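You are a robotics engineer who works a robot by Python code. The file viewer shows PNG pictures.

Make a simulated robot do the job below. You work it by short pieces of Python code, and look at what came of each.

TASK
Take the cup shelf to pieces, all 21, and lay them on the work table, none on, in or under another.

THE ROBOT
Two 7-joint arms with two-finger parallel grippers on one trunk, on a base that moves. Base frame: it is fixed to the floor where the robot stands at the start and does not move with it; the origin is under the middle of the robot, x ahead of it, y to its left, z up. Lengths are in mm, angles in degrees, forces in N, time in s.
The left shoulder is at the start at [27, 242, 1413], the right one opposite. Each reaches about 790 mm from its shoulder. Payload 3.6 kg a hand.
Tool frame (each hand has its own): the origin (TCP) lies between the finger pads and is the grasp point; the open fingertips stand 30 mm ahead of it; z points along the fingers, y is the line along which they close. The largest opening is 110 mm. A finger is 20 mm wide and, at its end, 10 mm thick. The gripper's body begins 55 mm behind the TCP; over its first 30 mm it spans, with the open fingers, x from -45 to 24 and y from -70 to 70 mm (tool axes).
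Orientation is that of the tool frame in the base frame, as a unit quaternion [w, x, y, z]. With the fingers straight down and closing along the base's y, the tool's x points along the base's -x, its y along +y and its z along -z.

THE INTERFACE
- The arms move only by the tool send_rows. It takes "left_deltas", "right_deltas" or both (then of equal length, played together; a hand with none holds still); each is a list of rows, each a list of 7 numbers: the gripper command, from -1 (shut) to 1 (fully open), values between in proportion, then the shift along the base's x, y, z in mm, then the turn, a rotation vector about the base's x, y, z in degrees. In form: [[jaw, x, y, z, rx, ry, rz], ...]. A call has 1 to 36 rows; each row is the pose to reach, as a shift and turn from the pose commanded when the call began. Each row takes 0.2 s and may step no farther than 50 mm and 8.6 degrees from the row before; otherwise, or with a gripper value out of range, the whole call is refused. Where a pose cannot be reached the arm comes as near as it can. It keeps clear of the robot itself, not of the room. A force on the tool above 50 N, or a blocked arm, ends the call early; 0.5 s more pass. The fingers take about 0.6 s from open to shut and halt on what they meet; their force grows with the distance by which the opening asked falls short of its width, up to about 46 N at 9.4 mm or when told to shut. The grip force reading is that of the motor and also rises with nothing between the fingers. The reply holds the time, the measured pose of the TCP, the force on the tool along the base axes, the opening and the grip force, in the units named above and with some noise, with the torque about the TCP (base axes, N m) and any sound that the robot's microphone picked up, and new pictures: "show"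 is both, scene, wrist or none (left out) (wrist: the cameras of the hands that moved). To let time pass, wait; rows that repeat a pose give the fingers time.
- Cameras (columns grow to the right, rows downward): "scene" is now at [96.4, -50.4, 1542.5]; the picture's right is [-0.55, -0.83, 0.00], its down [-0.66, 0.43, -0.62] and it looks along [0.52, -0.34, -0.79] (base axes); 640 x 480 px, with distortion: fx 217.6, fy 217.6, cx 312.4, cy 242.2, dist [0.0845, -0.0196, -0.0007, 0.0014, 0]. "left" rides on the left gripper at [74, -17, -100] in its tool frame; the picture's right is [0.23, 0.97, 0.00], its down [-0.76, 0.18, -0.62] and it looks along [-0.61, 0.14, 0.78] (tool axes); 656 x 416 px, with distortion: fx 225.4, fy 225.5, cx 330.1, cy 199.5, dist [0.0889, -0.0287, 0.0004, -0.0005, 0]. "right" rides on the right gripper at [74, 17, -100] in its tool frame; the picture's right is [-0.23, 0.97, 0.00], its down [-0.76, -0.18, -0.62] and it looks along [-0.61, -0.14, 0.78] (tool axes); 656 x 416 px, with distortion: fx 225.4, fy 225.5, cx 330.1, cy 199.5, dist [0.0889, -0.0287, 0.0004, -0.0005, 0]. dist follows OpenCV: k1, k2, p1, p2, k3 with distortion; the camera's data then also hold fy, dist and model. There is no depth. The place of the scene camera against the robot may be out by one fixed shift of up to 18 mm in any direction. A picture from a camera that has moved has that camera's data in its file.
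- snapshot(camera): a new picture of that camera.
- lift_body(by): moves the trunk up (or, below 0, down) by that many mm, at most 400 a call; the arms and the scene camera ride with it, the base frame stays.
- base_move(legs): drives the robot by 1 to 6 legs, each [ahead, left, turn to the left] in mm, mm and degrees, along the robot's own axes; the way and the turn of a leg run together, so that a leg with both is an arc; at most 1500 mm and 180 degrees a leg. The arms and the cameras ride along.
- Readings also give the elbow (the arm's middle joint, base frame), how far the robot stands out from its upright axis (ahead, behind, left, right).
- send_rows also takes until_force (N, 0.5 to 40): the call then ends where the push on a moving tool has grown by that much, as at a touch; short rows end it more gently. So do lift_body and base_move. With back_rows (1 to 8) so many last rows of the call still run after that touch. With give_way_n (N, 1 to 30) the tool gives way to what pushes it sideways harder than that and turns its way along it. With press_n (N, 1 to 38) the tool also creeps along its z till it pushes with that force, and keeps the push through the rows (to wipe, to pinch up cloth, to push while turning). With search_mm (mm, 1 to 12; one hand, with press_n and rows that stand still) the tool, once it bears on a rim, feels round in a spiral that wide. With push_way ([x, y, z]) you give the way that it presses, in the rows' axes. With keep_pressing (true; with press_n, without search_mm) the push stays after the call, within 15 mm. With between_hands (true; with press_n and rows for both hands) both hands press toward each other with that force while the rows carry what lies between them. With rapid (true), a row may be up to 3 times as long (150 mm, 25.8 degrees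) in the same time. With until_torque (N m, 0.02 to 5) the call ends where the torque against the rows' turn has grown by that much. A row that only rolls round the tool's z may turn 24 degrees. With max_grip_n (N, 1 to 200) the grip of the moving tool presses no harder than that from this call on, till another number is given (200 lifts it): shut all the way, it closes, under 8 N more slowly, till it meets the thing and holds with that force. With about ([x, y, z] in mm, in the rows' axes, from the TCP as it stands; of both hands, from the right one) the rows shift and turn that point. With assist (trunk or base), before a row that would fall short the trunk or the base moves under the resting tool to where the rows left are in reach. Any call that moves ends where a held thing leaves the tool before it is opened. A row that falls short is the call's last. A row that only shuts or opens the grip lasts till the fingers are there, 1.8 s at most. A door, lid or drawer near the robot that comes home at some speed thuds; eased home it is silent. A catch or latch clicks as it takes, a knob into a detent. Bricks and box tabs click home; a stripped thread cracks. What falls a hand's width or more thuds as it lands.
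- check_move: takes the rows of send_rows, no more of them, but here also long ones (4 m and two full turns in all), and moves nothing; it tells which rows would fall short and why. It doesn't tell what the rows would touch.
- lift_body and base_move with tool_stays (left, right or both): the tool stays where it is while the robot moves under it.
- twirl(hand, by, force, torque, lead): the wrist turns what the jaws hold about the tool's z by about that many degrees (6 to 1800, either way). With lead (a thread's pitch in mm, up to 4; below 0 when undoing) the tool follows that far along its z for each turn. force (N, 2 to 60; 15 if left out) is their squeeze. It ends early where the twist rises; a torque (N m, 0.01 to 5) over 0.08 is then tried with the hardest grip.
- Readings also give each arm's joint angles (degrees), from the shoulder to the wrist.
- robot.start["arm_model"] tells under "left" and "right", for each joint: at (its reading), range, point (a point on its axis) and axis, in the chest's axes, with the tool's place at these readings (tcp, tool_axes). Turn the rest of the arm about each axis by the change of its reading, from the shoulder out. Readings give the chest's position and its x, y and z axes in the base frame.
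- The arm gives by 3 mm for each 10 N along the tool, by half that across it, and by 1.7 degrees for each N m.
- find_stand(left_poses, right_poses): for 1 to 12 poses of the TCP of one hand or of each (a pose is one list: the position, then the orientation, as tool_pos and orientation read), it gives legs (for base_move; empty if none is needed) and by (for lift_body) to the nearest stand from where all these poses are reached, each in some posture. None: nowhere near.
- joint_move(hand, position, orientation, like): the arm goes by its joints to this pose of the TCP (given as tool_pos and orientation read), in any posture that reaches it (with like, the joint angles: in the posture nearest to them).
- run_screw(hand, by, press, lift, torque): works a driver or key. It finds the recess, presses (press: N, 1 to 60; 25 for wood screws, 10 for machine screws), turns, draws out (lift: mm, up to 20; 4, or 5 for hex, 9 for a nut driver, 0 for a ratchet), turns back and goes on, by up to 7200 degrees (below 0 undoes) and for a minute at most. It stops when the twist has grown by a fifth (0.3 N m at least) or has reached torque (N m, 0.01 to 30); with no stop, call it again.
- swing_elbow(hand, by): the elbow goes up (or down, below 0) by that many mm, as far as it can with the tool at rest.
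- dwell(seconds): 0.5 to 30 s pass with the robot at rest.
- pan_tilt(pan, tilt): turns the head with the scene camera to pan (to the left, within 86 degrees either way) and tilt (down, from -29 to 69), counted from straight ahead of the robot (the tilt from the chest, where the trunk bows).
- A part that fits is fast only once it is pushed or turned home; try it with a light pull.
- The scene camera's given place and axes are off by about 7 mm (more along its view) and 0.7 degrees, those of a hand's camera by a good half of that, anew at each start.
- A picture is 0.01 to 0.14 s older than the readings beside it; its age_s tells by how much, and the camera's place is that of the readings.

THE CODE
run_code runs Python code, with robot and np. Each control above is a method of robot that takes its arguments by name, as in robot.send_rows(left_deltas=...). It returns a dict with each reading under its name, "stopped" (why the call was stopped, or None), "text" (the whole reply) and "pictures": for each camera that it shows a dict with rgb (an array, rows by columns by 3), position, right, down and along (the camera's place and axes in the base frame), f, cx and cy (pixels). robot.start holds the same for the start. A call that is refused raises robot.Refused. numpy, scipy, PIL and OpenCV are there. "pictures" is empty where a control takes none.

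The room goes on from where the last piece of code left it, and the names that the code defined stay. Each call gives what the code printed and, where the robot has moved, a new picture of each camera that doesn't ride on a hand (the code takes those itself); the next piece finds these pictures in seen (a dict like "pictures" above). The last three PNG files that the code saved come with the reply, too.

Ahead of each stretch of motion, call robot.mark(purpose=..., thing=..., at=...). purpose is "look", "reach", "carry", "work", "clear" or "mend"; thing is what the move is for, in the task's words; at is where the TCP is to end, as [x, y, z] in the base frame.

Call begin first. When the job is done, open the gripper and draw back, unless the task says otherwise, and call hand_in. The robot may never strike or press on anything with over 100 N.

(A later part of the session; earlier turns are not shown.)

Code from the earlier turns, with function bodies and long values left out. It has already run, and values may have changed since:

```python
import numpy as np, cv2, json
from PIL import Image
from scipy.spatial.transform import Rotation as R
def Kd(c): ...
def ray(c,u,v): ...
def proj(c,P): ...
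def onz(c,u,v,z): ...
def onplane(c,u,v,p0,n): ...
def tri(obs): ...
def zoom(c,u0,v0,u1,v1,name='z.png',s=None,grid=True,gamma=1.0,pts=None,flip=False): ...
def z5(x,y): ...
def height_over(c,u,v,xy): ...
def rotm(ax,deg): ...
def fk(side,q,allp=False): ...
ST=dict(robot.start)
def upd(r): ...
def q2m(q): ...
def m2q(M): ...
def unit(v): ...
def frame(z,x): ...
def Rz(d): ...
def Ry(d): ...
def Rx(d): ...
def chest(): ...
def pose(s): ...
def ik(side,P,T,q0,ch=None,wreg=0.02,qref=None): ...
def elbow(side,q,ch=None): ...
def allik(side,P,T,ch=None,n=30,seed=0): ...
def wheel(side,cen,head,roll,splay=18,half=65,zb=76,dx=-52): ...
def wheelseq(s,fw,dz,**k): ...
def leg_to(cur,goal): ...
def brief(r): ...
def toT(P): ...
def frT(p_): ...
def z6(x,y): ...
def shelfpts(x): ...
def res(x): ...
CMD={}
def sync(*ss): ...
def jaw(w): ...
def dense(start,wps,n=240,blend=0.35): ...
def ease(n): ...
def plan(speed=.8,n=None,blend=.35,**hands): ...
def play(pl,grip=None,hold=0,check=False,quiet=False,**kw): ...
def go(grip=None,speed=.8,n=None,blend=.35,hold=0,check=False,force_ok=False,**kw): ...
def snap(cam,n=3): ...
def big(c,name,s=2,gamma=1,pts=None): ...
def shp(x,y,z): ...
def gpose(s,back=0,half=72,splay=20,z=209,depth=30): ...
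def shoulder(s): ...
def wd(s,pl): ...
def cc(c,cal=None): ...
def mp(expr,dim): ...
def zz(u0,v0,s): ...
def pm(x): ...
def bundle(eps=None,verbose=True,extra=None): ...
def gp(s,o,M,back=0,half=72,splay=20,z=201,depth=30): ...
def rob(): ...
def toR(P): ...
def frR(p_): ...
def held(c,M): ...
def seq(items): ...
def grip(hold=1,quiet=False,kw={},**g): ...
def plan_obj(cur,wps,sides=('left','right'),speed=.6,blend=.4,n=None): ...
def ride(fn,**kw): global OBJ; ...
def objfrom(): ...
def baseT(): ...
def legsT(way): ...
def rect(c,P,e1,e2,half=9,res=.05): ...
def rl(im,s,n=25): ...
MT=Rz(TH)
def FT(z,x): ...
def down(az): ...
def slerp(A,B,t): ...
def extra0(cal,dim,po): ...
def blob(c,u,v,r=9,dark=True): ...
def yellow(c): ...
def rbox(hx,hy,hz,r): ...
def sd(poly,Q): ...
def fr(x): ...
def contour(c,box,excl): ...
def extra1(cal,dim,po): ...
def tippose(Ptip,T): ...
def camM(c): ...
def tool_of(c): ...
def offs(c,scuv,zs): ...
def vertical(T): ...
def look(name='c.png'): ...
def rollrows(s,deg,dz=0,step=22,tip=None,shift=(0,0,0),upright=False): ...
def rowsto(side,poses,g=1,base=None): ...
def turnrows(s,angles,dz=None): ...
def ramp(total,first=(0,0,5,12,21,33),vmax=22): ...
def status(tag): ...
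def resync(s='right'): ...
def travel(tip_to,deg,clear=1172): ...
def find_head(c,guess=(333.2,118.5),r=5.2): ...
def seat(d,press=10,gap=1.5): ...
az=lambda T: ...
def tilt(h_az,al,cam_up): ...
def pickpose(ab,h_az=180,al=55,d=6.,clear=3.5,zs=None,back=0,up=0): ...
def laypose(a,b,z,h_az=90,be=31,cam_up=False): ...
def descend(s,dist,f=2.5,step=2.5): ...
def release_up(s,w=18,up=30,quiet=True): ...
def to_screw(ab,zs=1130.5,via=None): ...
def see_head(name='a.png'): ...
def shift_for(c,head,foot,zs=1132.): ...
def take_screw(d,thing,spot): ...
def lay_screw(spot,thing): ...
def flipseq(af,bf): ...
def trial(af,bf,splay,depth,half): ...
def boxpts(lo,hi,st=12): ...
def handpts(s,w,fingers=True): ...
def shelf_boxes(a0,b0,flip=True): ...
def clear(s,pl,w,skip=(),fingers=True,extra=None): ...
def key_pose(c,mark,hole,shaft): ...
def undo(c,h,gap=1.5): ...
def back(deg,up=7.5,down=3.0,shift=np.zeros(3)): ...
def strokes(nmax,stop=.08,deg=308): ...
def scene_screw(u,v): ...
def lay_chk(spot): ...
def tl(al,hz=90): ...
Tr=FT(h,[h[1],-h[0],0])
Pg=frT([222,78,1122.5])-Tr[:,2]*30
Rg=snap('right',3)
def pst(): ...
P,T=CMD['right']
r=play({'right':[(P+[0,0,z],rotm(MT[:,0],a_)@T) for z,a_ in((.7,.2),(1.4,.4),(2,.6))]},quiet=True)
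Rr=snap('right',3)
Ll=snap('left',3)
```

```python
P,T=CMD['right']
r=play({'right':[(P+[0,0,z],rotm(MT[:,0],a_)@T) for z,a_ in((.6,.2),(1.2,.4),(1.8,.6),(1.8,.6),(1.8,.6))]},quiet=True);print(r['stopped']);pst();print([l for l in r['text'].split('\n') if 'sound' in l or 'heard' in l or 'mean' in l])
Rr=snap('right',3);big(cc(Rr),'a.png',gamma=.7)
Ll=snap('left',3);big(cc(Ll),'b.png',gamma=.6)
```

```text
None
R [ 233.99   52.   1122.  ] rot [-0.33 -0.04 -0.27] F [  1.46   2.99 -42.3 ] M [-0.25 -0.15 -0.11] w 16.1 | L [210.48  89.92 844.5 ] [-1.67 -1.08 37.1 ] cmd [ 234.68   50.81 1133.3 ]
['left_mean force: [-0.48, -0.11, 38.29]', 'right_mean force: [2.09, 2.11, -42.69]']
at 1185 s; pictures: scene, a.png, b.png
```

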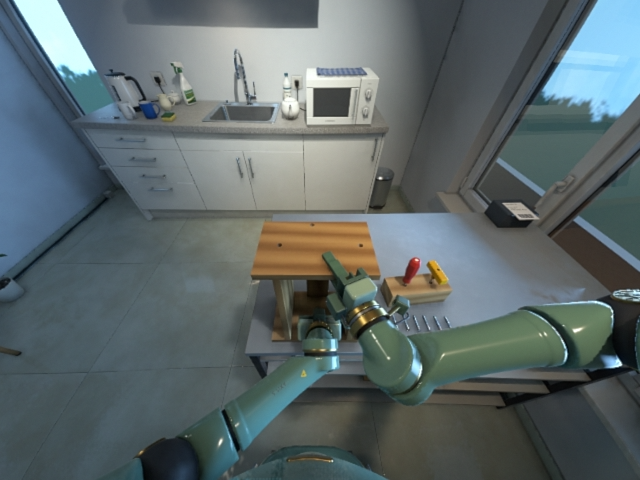

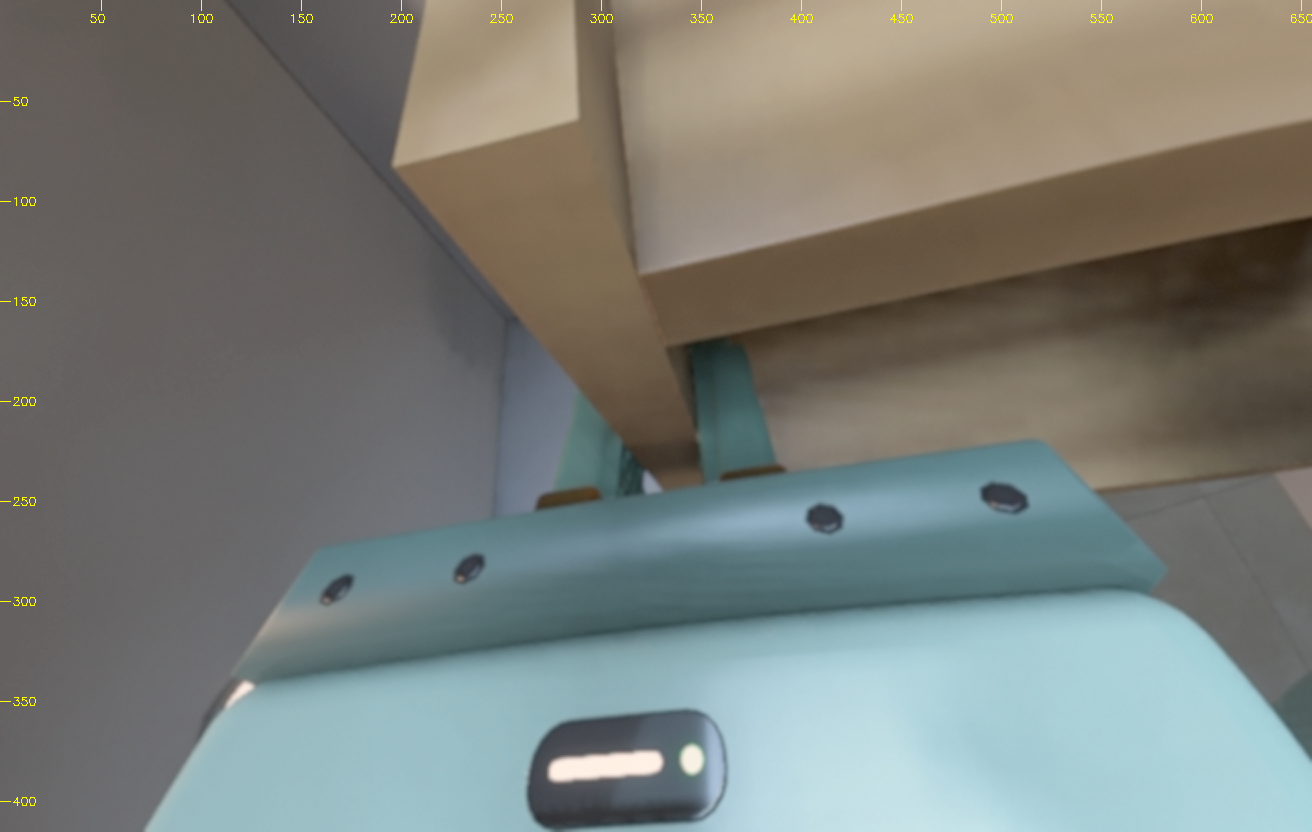

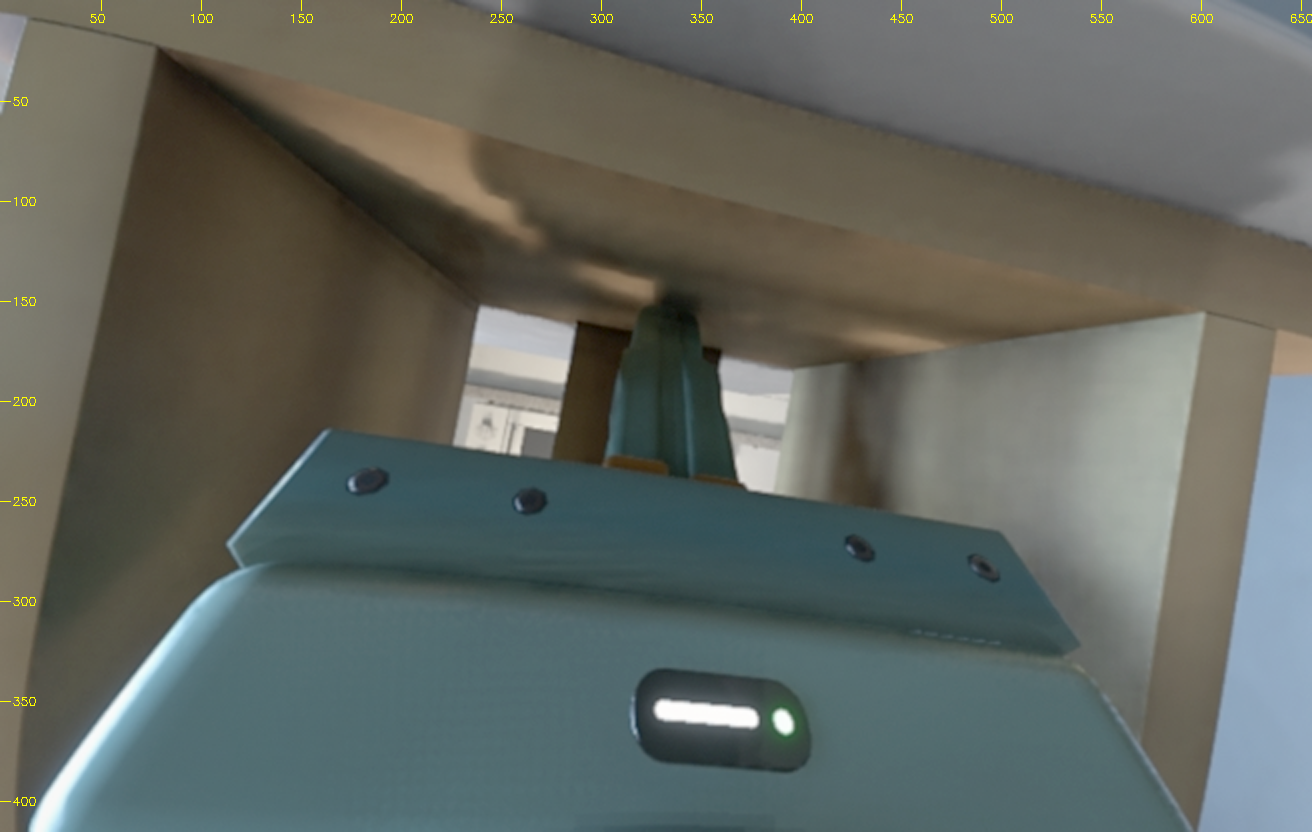

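```python
for i in range(3):
    P,T=CMD['right']
    r=play({'right':[(P,rotm(MT[:,0],a_)@T) for a_ in(.5,1.0)]},quiet=True);print(r['stopped']);pst()
    if r['stopped'] or ST['right_force'][2]>-30 or ST['right_force'][2]<-46.5: break
Rr=snap('right',3);big(cc(Rr),'a.png',gamma=.7)
Ll=snap('left',3);big(cc(Ll),'b.png',gamma=.6)
```

```text
None
R [ 233.97   51.69 1121.9 ] rot [-0.18  0.02 -0.44] F [ -0.16   0.58 -42.1 ] M [-0.68 -0.21 -0.08] w 16.1 | L [210.41  89.8  844.3 ] [ 0.   0.  37.8] cmd [ 234.68   50.81 1133.3 ]
None
R [ 234.01   51.18 1121.7 ] rot [ 0.21 -0.1  -0.36] F [ -0.54   0.06 -44.  ] M [-1.17 -0.18 -0.09] w 16.1 | L [210.41  89.8  844.2 ] [-0.44 -1.05 38.2 ] cmd [ 234.68   50.81 1133.3 ]
None
R [ 233.94   51.06 1120.5 ] rot [ 0.31 -0.14 -0.27] F [ -2.41  -0.66 -42.1 ] M [-1.39 -0.21 -0.07] w 16.1 | L [210.5   89.83 844.1 ] [ 0.52  0.76 36.4 ] cmd [ 234.68   50.81 1133.3 ]
at 1186 s; pictures: scene, a.png, b.png
```

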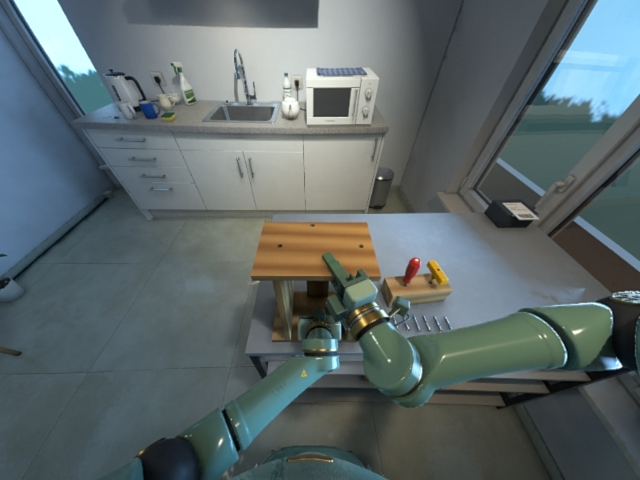

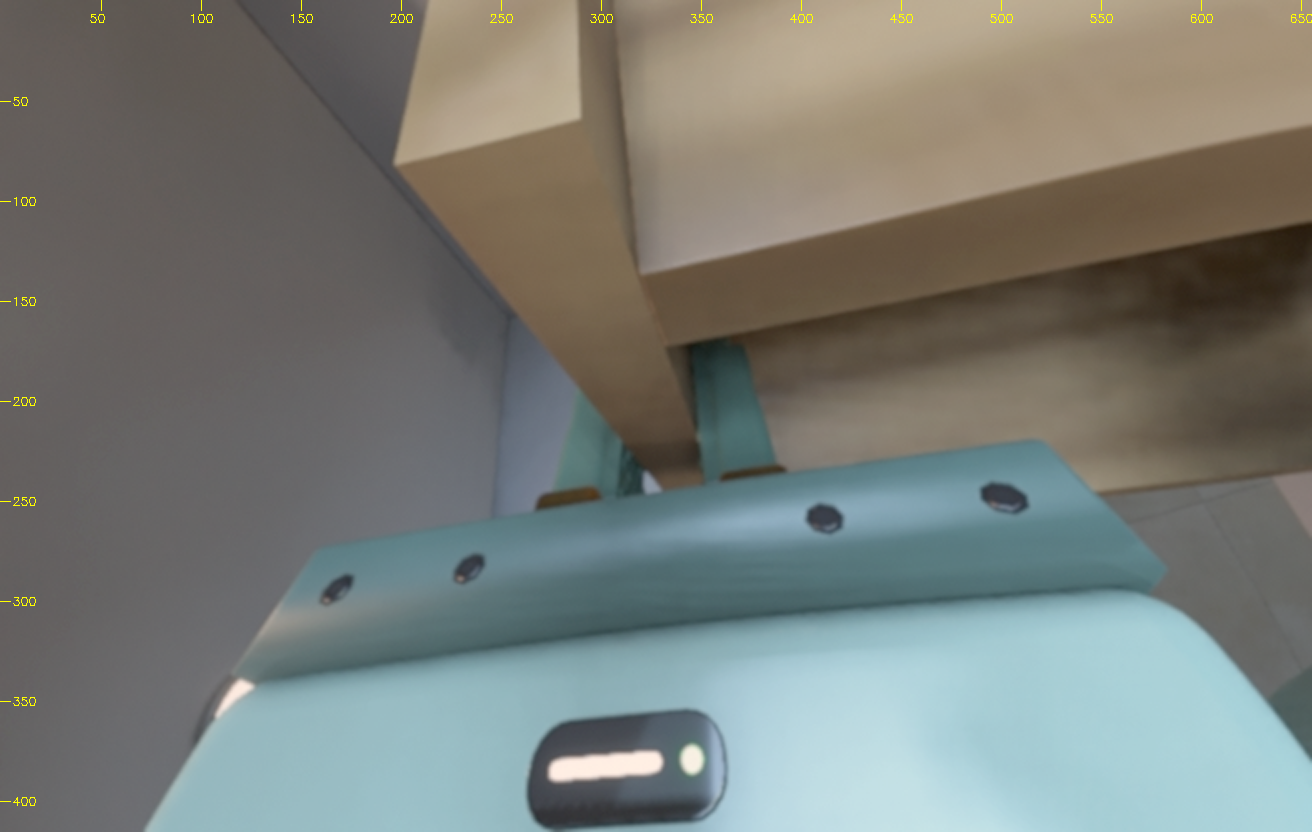

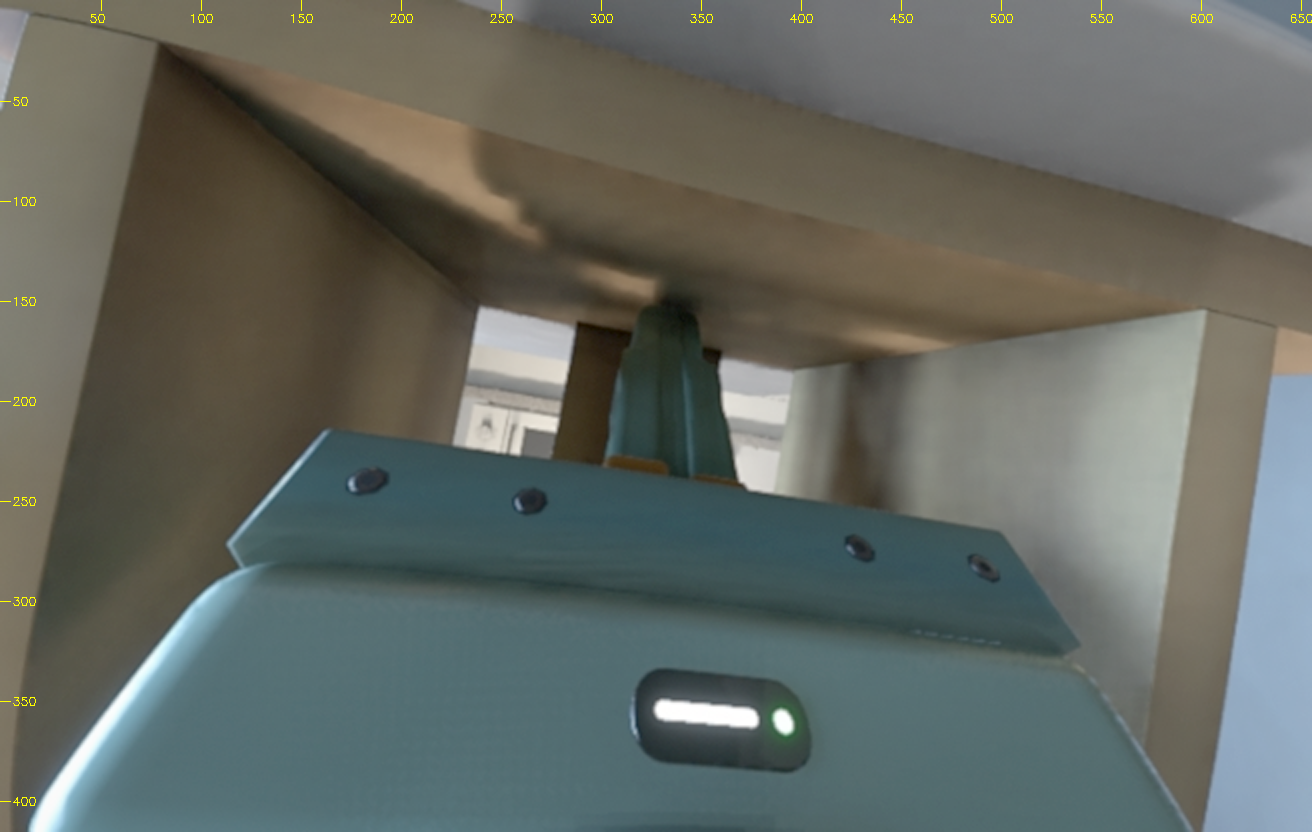

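```python
for i in range(4):
    P,T=CMD['right']
    r=play({'right':[(P+[0,0,.6],rotm(MT[:,0],.3)@T)]*3},quiet=True);print(r['stopped'],ST['right_mean force']);pst()
    if r['stopped'] or ST['right_force'][2]>-30 or ST['right_mean force'][2]<-46.8: break
Rr=snap('right',3);big(cc(Rr),'a.png',gamma=.7)
Ll=snap('left',3);big(cc(Ll),'b.png',gamma=.6)
```

```text
None [-0.88, 0.88, -41.1]
R [ 233.97   50.96 1120.5 ] rot [ 0.42 -0.19 -0.19] F [ -1.81  -0.6  -40.4 ] M [-1.76 -0.17 -0.11] w 16.2 | L [210.5   89.83 844.1 ] [-0.15  0.17 36.9 ] cmd [ 234.68   50.81 1133.9 ]
None [0.76, 0.11, -43.05]
R [ 233.84   51.03 1120.5 ] rot [ 0.42 -0.19 -0.19] F [  1.26  -0.07 -42.9 ] M [-1.73 -0.17 -0.05] w 16.2 | L [210.6   89.85 844.1 ] [-0.35 -0.61 36.4 ] cmd [ 234.68   50.81 1134.5 ]
None [1.58, 1.12, -43.82]
R [ 233.87   50.93 1120.5 ] rot [ 0.64 -0.11 -0.19] F [  1.27   0.66 -43.6 ] M [-1.99 -0.42 -0.07] w 16.3 | L [210.6   89.85 844.1 ] [ 0.02  0.32 36.8 ] cmd [ 234.68   50.81 1135.1 ]
None [1.65, 0.58, -46.93]
R [ 233.87   50.93 1120.5 ] rot [ 0.64 -0.11 -0.19] F [  0.95   0.68 -46.8 ] M [-1.9  -0.41 -0.13] w 16.3 | L [210.67  89.98 844.1 ] [-0.9   0.27 37.4 ] cmd [ 234.68   50.81 1135.7 ]
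at 1189 s; pictures: scene, a.png, b.png
```

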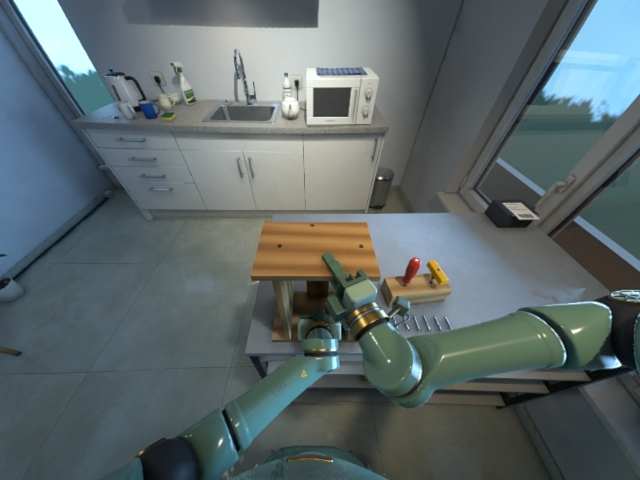

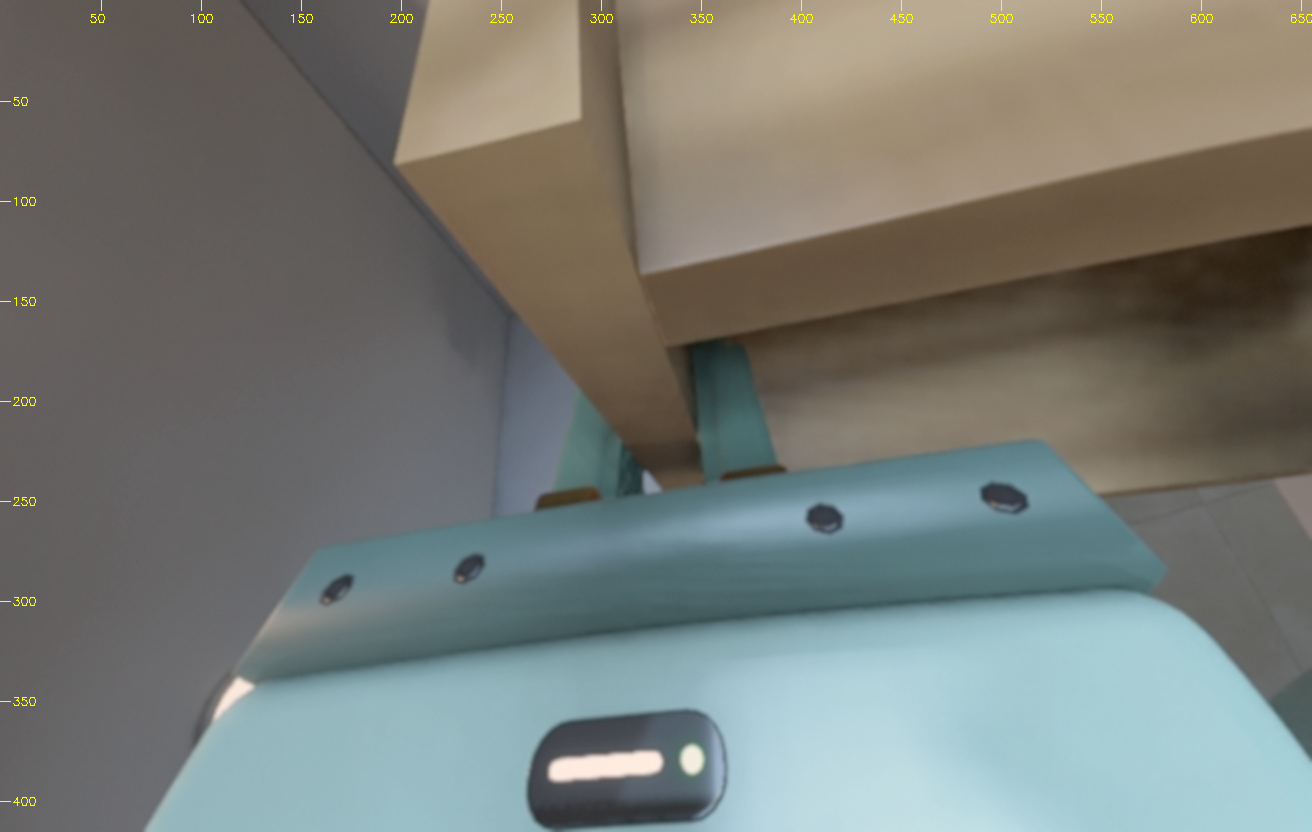

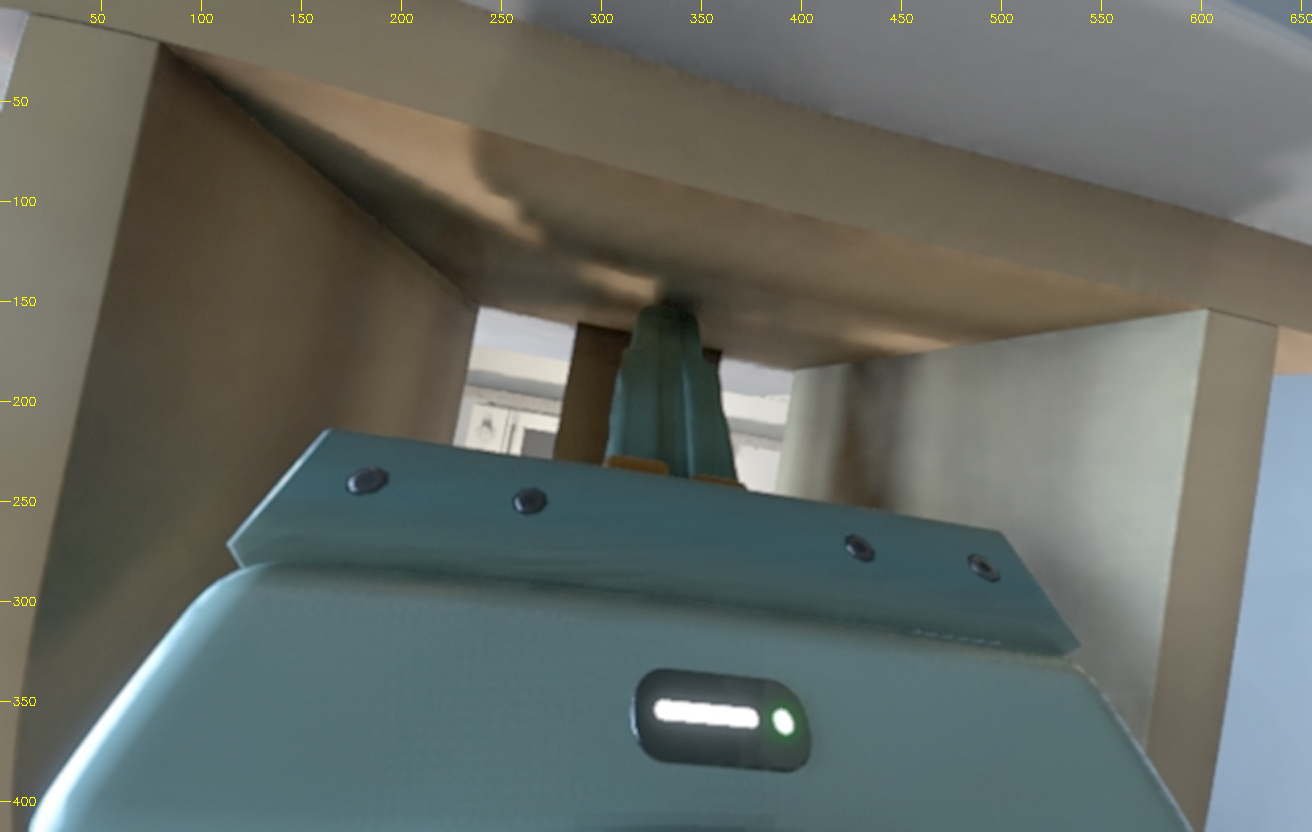

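```python
P,T=CMD['right'];P=P-[0,0,.7];ax=Tr[:,2];cr=np.cross([0,0,1.],ax)*-1
rows=[]
for i in range(1,17):
    t=2*np.pi*i/8;rows.append((P,rotm(ax,2.2*np.sin(t))@rotm(MT[:,0],-1.0*(1-np.cos(t)))@T))
r=play({'right':rows},quiet=True);print(r['stopped']);pst()
Rr=snap('right',4)
def pair(c1,c2,box,s,name):
    u0,v0,u1,v1=box
    ims=[cv2.resize((255*(c['rgb'][v0:v1,u0:u1]/255.)**.7).astype(np.uint8),None,fx=s,fy=s,interpolation=cv2.INTER_CUBIC) for c in(c1,c2)]
    Image.fromarray(np.hstack(ims)).save(name)
pair(Rg,Rr,(275,40,365,200),7,'a.png')
Ll=snap('left',3);big(cc(Ll),'b.png',gamma=.6)
```

```text
None
R [ 233.84   51.03 1120.6 ] rot [ 0.9  -0.79 -0.11] F [  0.28   0.49 -43.7 ] M [-2.06 -0.26 -0.12] w 16.2 | L [210.89  89.93 844.1 ] [-0.55  0.88 36.5 ] cmd [ 234.68   50.81 1135.  ]
at 1193 s; pictures: scene, a.png, b.png
```

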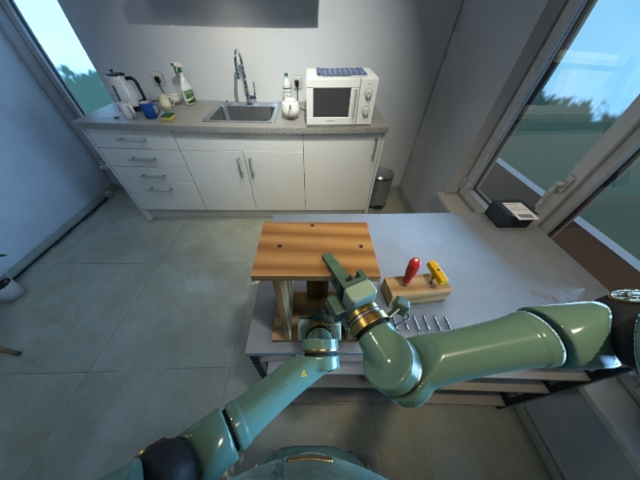

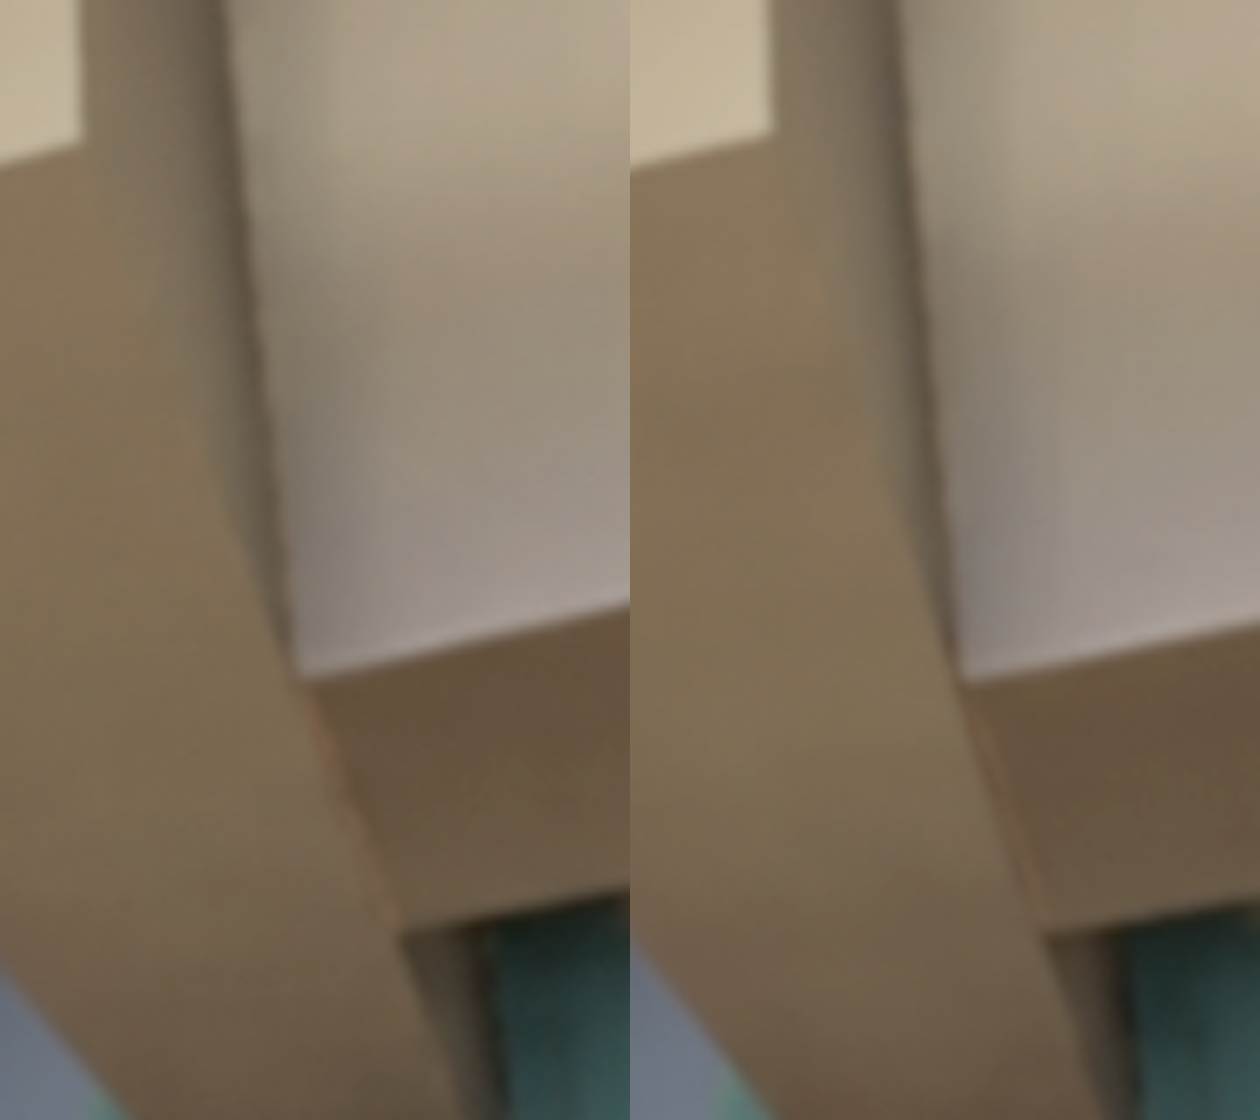

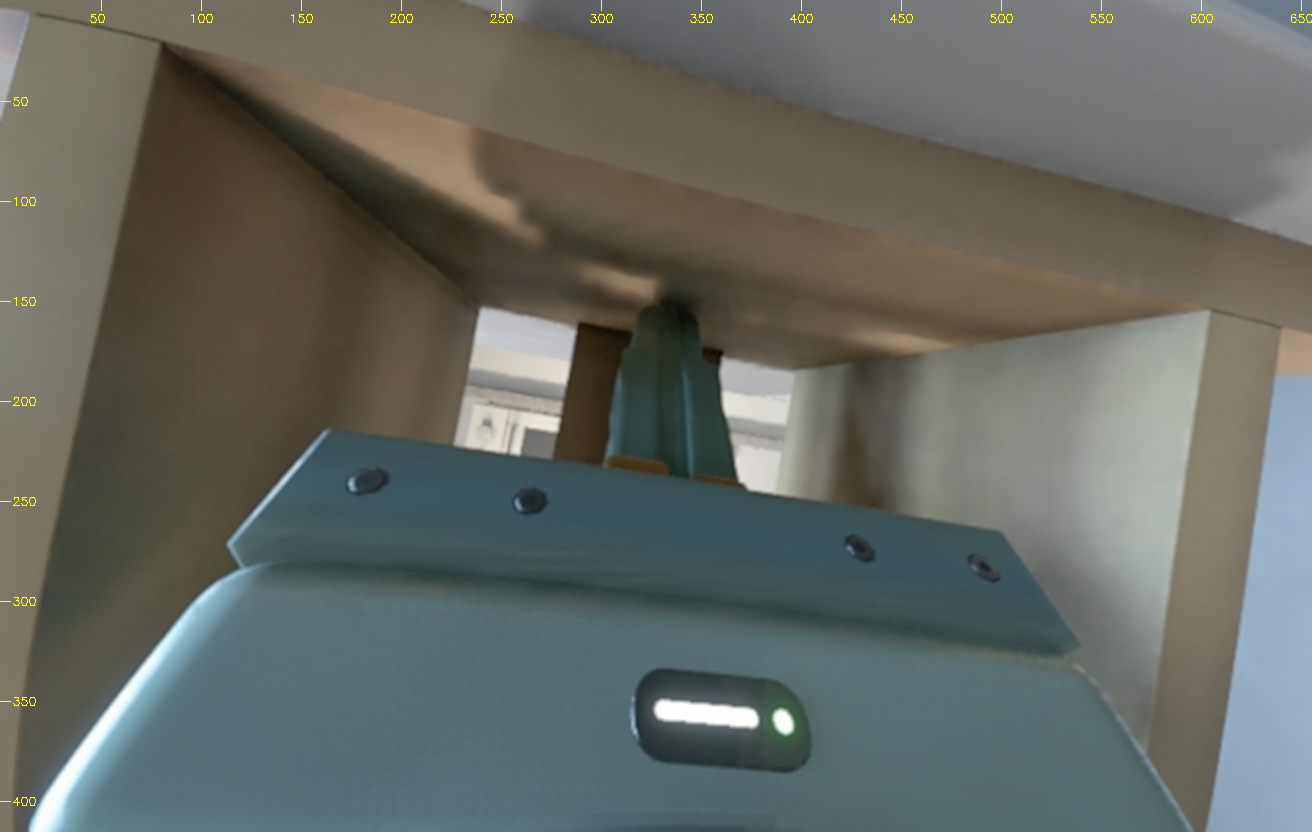

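```python
robot.mark(purpose='clear',thing='top side (ease the pull)',at=list(Pg))
P,T=CMD['right'];Pn=Pg+np.array([0,0,-.5]);Pl_,Tl_=CMD['left']
pl={'right':[(P+(Pn-P)*t,slerp(T,Tr,t)) for t in(.3,.65,1,1,1)],'left':[(Pl_+[0,0,z],Tl_) for z in(1,5,11,18,24)]}
r=play(pl,quiet=True);print(r['stopped']);pst()
Pm,Tm=pose('left');CMD['left']=(Pm,Tl_);print(toT(Pm),np.degrees(R.from_matrix(Tm@Tl_.T).as_rotvec()))
hz=125;h=np.array([np.cos(np.radians(hz)),np.sin(np.radians(hz)),0]);Tr3=FT(h,[h[1],-h[0],0])
Pg3=frT([141.5,70,1122])-Tr3[:,2]*30
wl=[(frT([207,55,872]),tl(45)),(frT([203,-2,890]),tl(38)),(frT([165,-22,895]),tl(36)),(frT([122,-16,893]),tl(42)),(frT([121.8,22,880]),tl(52)),(frT([121.8,50,872]),tl(58))]
plL=plan(left=wl,speed=.7);print(len(plL['left']),play(plL,check=True),clear('left',plL['left'],34))
print(toT(Pg3),clear('right',[(Pg3,Tr3)],26,fingers=False),clear('right',[(Pg3,Tr3)],26))
print(go(right=[(Pg3,Tr3)],check=True))
```

```text
None
R [ 233.96   51.37 1122.7 ] rot [-0.05 -0.1  -0.11] F [ 0.75 -1.97 -1.  ] M [-0.16 -0.3   0.01] w 15.7 | L [207.86  87.75 853.6 ] [-0.53  0.79  1.  ] cmd [ 234.68   50.81 1122.  ]
[207.86  87.75 853.6 ] [-0.07  0.02  0.18]
10 every row is in reach {'board1': (-3, 9), 'lowside': (13, 0), 'board2': (24, 0), 'table': (29, 0)}
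[ 158.71   45.43 1122.  ] {'topside': (1, 0), 'board2': (5, 0)} {'topside': (1, 0), 'board1': (4, 0), 'board2': (5, 0)}
every row is in reach
at 1194 s; pictures: scene
```

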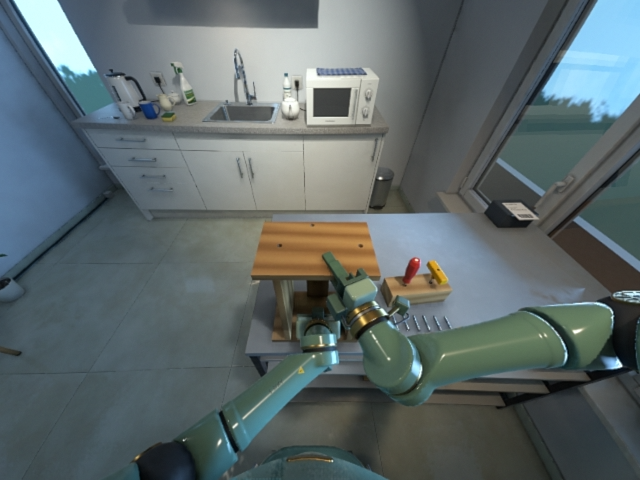

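```python
hz=119;h=np.array([np.cos(np.radians(hz)),np.sin(np.radians(hz)),0]);Tr3=FT(h,[h[1],-h[0],0])
Pg3=frT([142.5,72,1122.3])-Tr3[:,2]*30
wl[-1]=(frT([121.8,43,872]),tl(62))
pl=plan(left=wl,right=[(Pg3,Tr3)],speed=.6);n=len(pl['left'])
t=play(pl,check=True);cl1=clear('left',pl['left'],34);cl2=clear('right',pl['right'],28,fingers=False);print(n,t,cl1,cl2,clear('right',[(Pg3,Tr3)],28))
assert 'short' not in t and min(v[0] for v in cl1.values())>=4 and min(v[0] for v in cl2.values())>=5
robot.mark(purpose='reach',thing='left end of the top side (right hand), board beneath it (left hand)',at=list(Pg3))
r=grip(right=jaw(28),quiet=True)
r=play(pl,grip={'left':[-1,-1,-1,jaw(12),jaw(26),jaw(34)]},hold=1);pst()
Rr=snap('right',3);big(cc(Rr),'a.png',gamma=.7)
Ll=snap('left',3);big(cc(Ll),'b.png',gamma=.6)
```

```text
13 every row is in reach {'board1': (8, 8), 'lowside': (11, 0), 'board2': (24, 0), 'table': (28, 0)} {'topside': (13, 0), 'board2': (14, 8)} {'board1': (4, 0), 'topside': (5, 0), 'board2': (19, 0)}
t=1198.3 stopped=None
L p=[484.3, -713.0, 869.2] F=[0.1, 0.7, -0.1] M=[-0.02, 0.02, -0.02] w=33.9 g=0.1 q=[2, 12, -50, 92, -38, -60, 93]
R p=[516.7, -720.1, 1121.4] F=[-0.7, 1.0, 0.6] M=[0.0, 0.04, 0.02] w=27.8 g=0.1 q=[61, 23, -106, 121, -15, -90, 35]
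left joints allow a turn about the tool's z of: [350.0, -80.0]
right joints allow a turn about the tool's z of: [240.0, -270.0]
R [ 153.46   44.24 1121.4 ] rot [0.14 0.57 3.89] F [-0.94  0.78  0.6 ] M [-0.01  0.04  0.02] w 27.8 | L [120.34  42.48 869.2 ] [-0.09  0.7  -0.1 ] cmd [ 157.04   45.76 1122.3 ]
at 1198 s; pictures: scene, a.png, b.png
```

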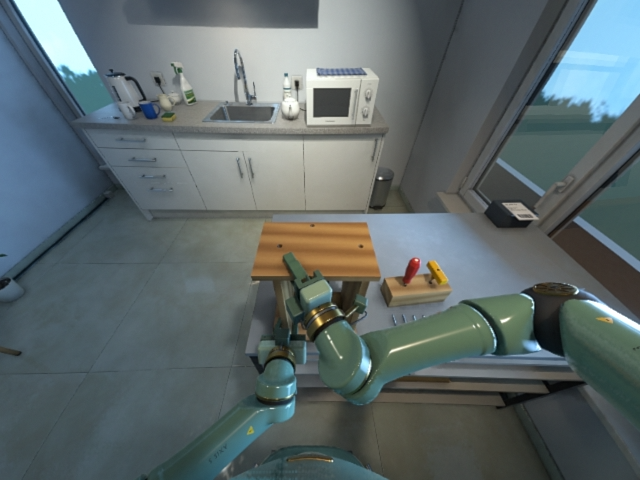

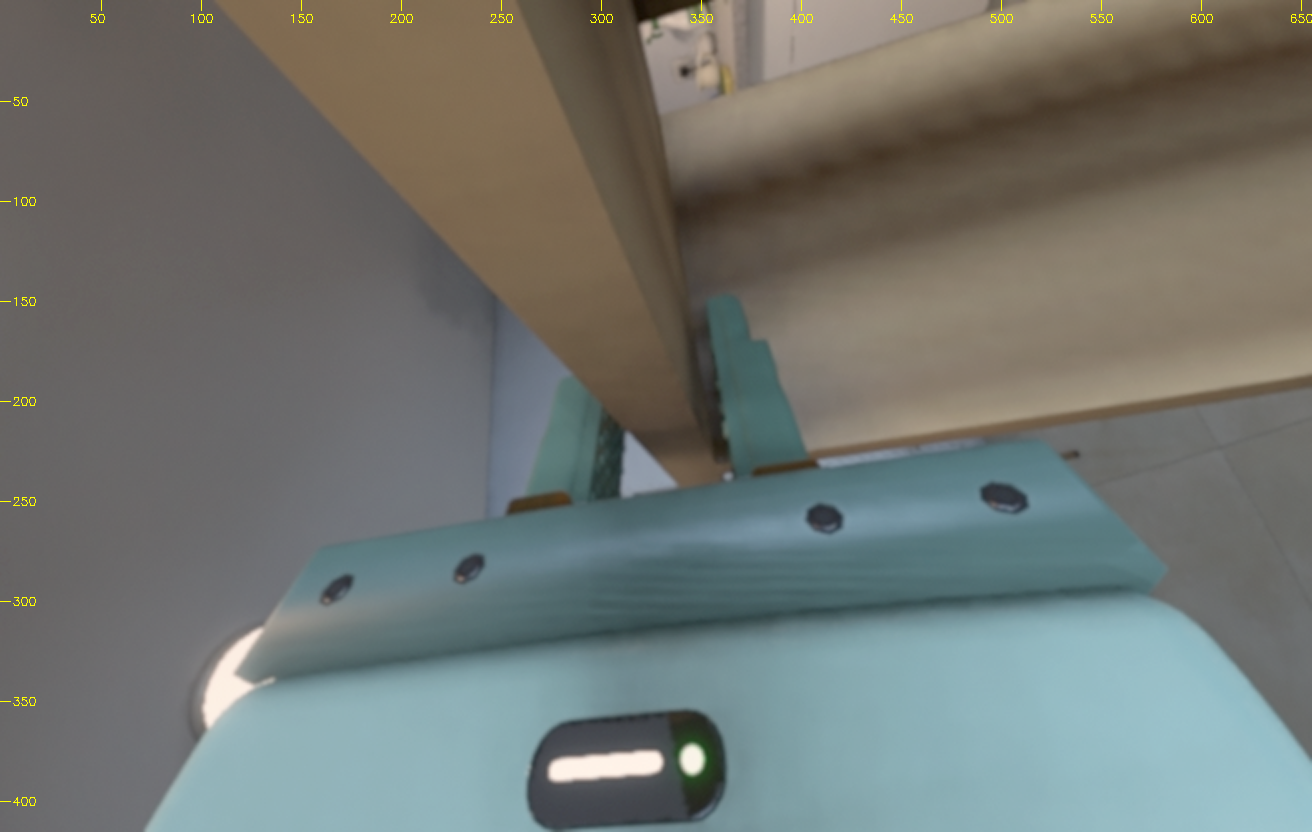

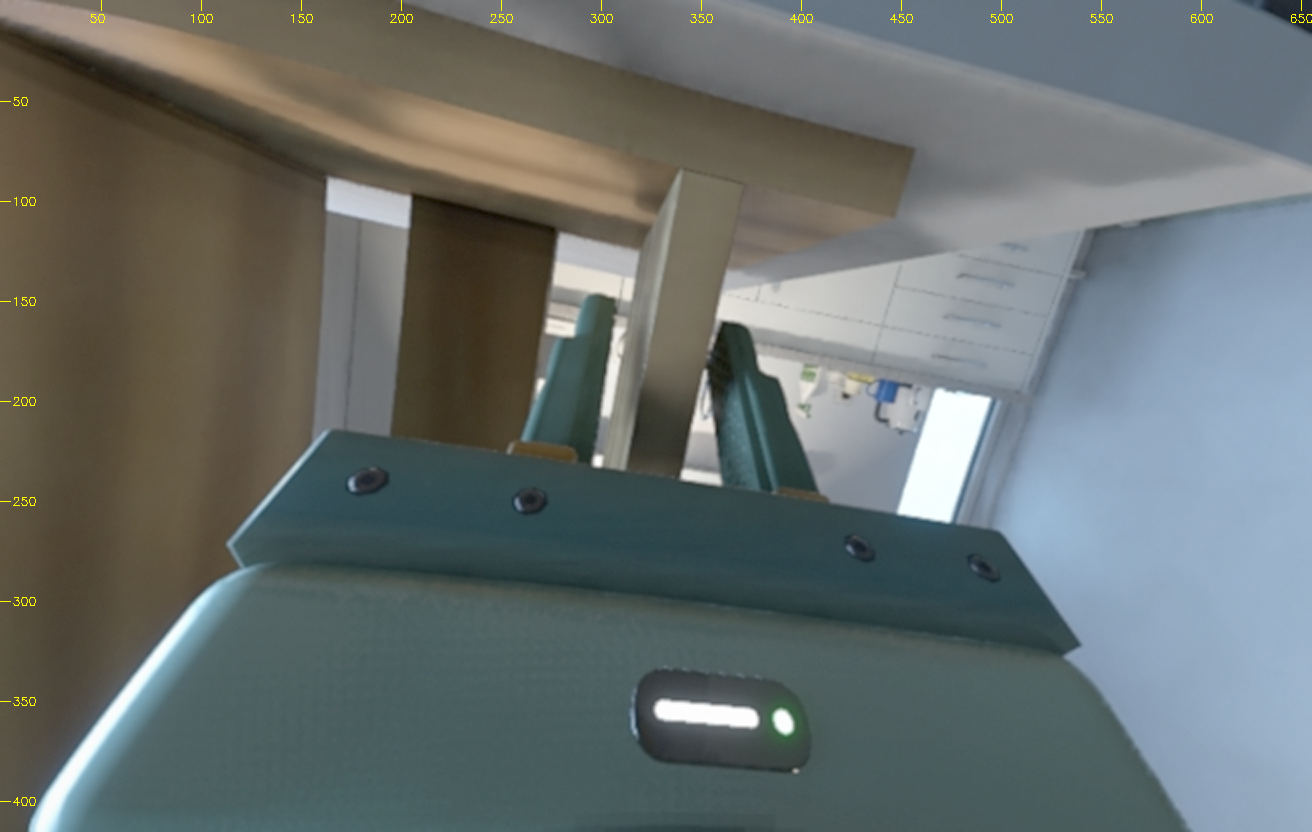

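```python
r=grip(left=-1,right=-1,quiet=True);pst();print(ST['left_gripper_width'])
Rg=snap('right',4);Lg=snap('left',3)
robot.mark(purpose='work',thing='top side (pull its left end off the dowels)',at=list(Pg3+[0,0,12]))
Tr=Tr3;P0,T0=CMD['right'];L0,TL0=CMD['left']
r=play({'right':[(P0+[0,0,z],T0) for z in(1.5,3.5,5.5)],'left':[(L0-[0,0,z],TL0) for z in(1.5,3.5,5.5)]},quiet=True);print(r['stopped']);pst()
for i in range(6):
    fr=-ST['right_force'][2];fl=ST['left_force'][2]
    if fr>42 or (i and fr<last-4): break
    last=fr;P,T=CMD['right'];L,TL=CMD['left']
    dr=min(1.5,(44.5-fr)/5);dl=np.clip((min(fr+4,38)-fl)/4,-1,1.5)
    r=play({'right':[(P+[0,0,dr],T)]*2,'left':[(L-[0,0,dl],TL)]*2},quiet=True);print(r['stopped']);pst()
    if r['stopped']:break
Rr=snap('right',4);big(cc(Rr),'a.png',gamma=.7)
Ll=snap('left',3);big(cc(Ll),'b.png',gamma=.6)
```

```text
R [ 153.5    44.46 1121.1 ] rot [-0.13  0.12  3.88] F [-0.32  0.02 -0.3 ] M [-0.03 -0.26  0.1 ] w 16.0 | L [120.46  42.41 868.9 ] [ 2.41 -0.48  0.1 ] cmd [ 157.04   45.76 1122.3 ]
15.9
None
R [ 153.6    44.49 1121.1 ] rot [-0.21  0.09 -0.11] F [ -0.24   0.87 -15.8 ] M [ 0.03 -0.18 -0.14] w 16.0 | L [120.44  42.51 868.9 ] [ 0.88 -3.18 15.4 ] cmd [ 157.04   45.76 1127.8 ]
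None
R [ 153.71   44.83 1121.2 ] rot [-0.21  0.09 -0.11] F [ -0.27   0.24 -28.1 ] M [ 0.14 -0.14  0.21] w 16.0 | L [120.58  42.75 868.9 ] [-1.86 -4.56 19.4 ] cmd [ 157.04   45.76 1129.3 ]
None
R [ 156.44   46.62 1121.5 ] rot [-0.18  0.01 -0.19] F [  1.14   1.14 -33.8 ] M [-0.03 -0.33  0.06] w 16.0 | L [121.43  42.68 869.9 ] [-3.54 -2.95 23.5 ] cmd [ 157.04   45.76 1130.8 ]
None
R [ 156.73   46.7  1121.6 ] rot [-0.21  0.09 -0.11] F [ -1.08   2.4  -42.6 ] M [ 0.46  0.02 -0.2 ] w 16.0 | L [121.62  42.73 869.9 ] [-0.8  -3.12 27.6 ] cmd [ 157.04   45.76 1132.3 ]
at 1201 s; pictures: scene, a.png, b.png
```

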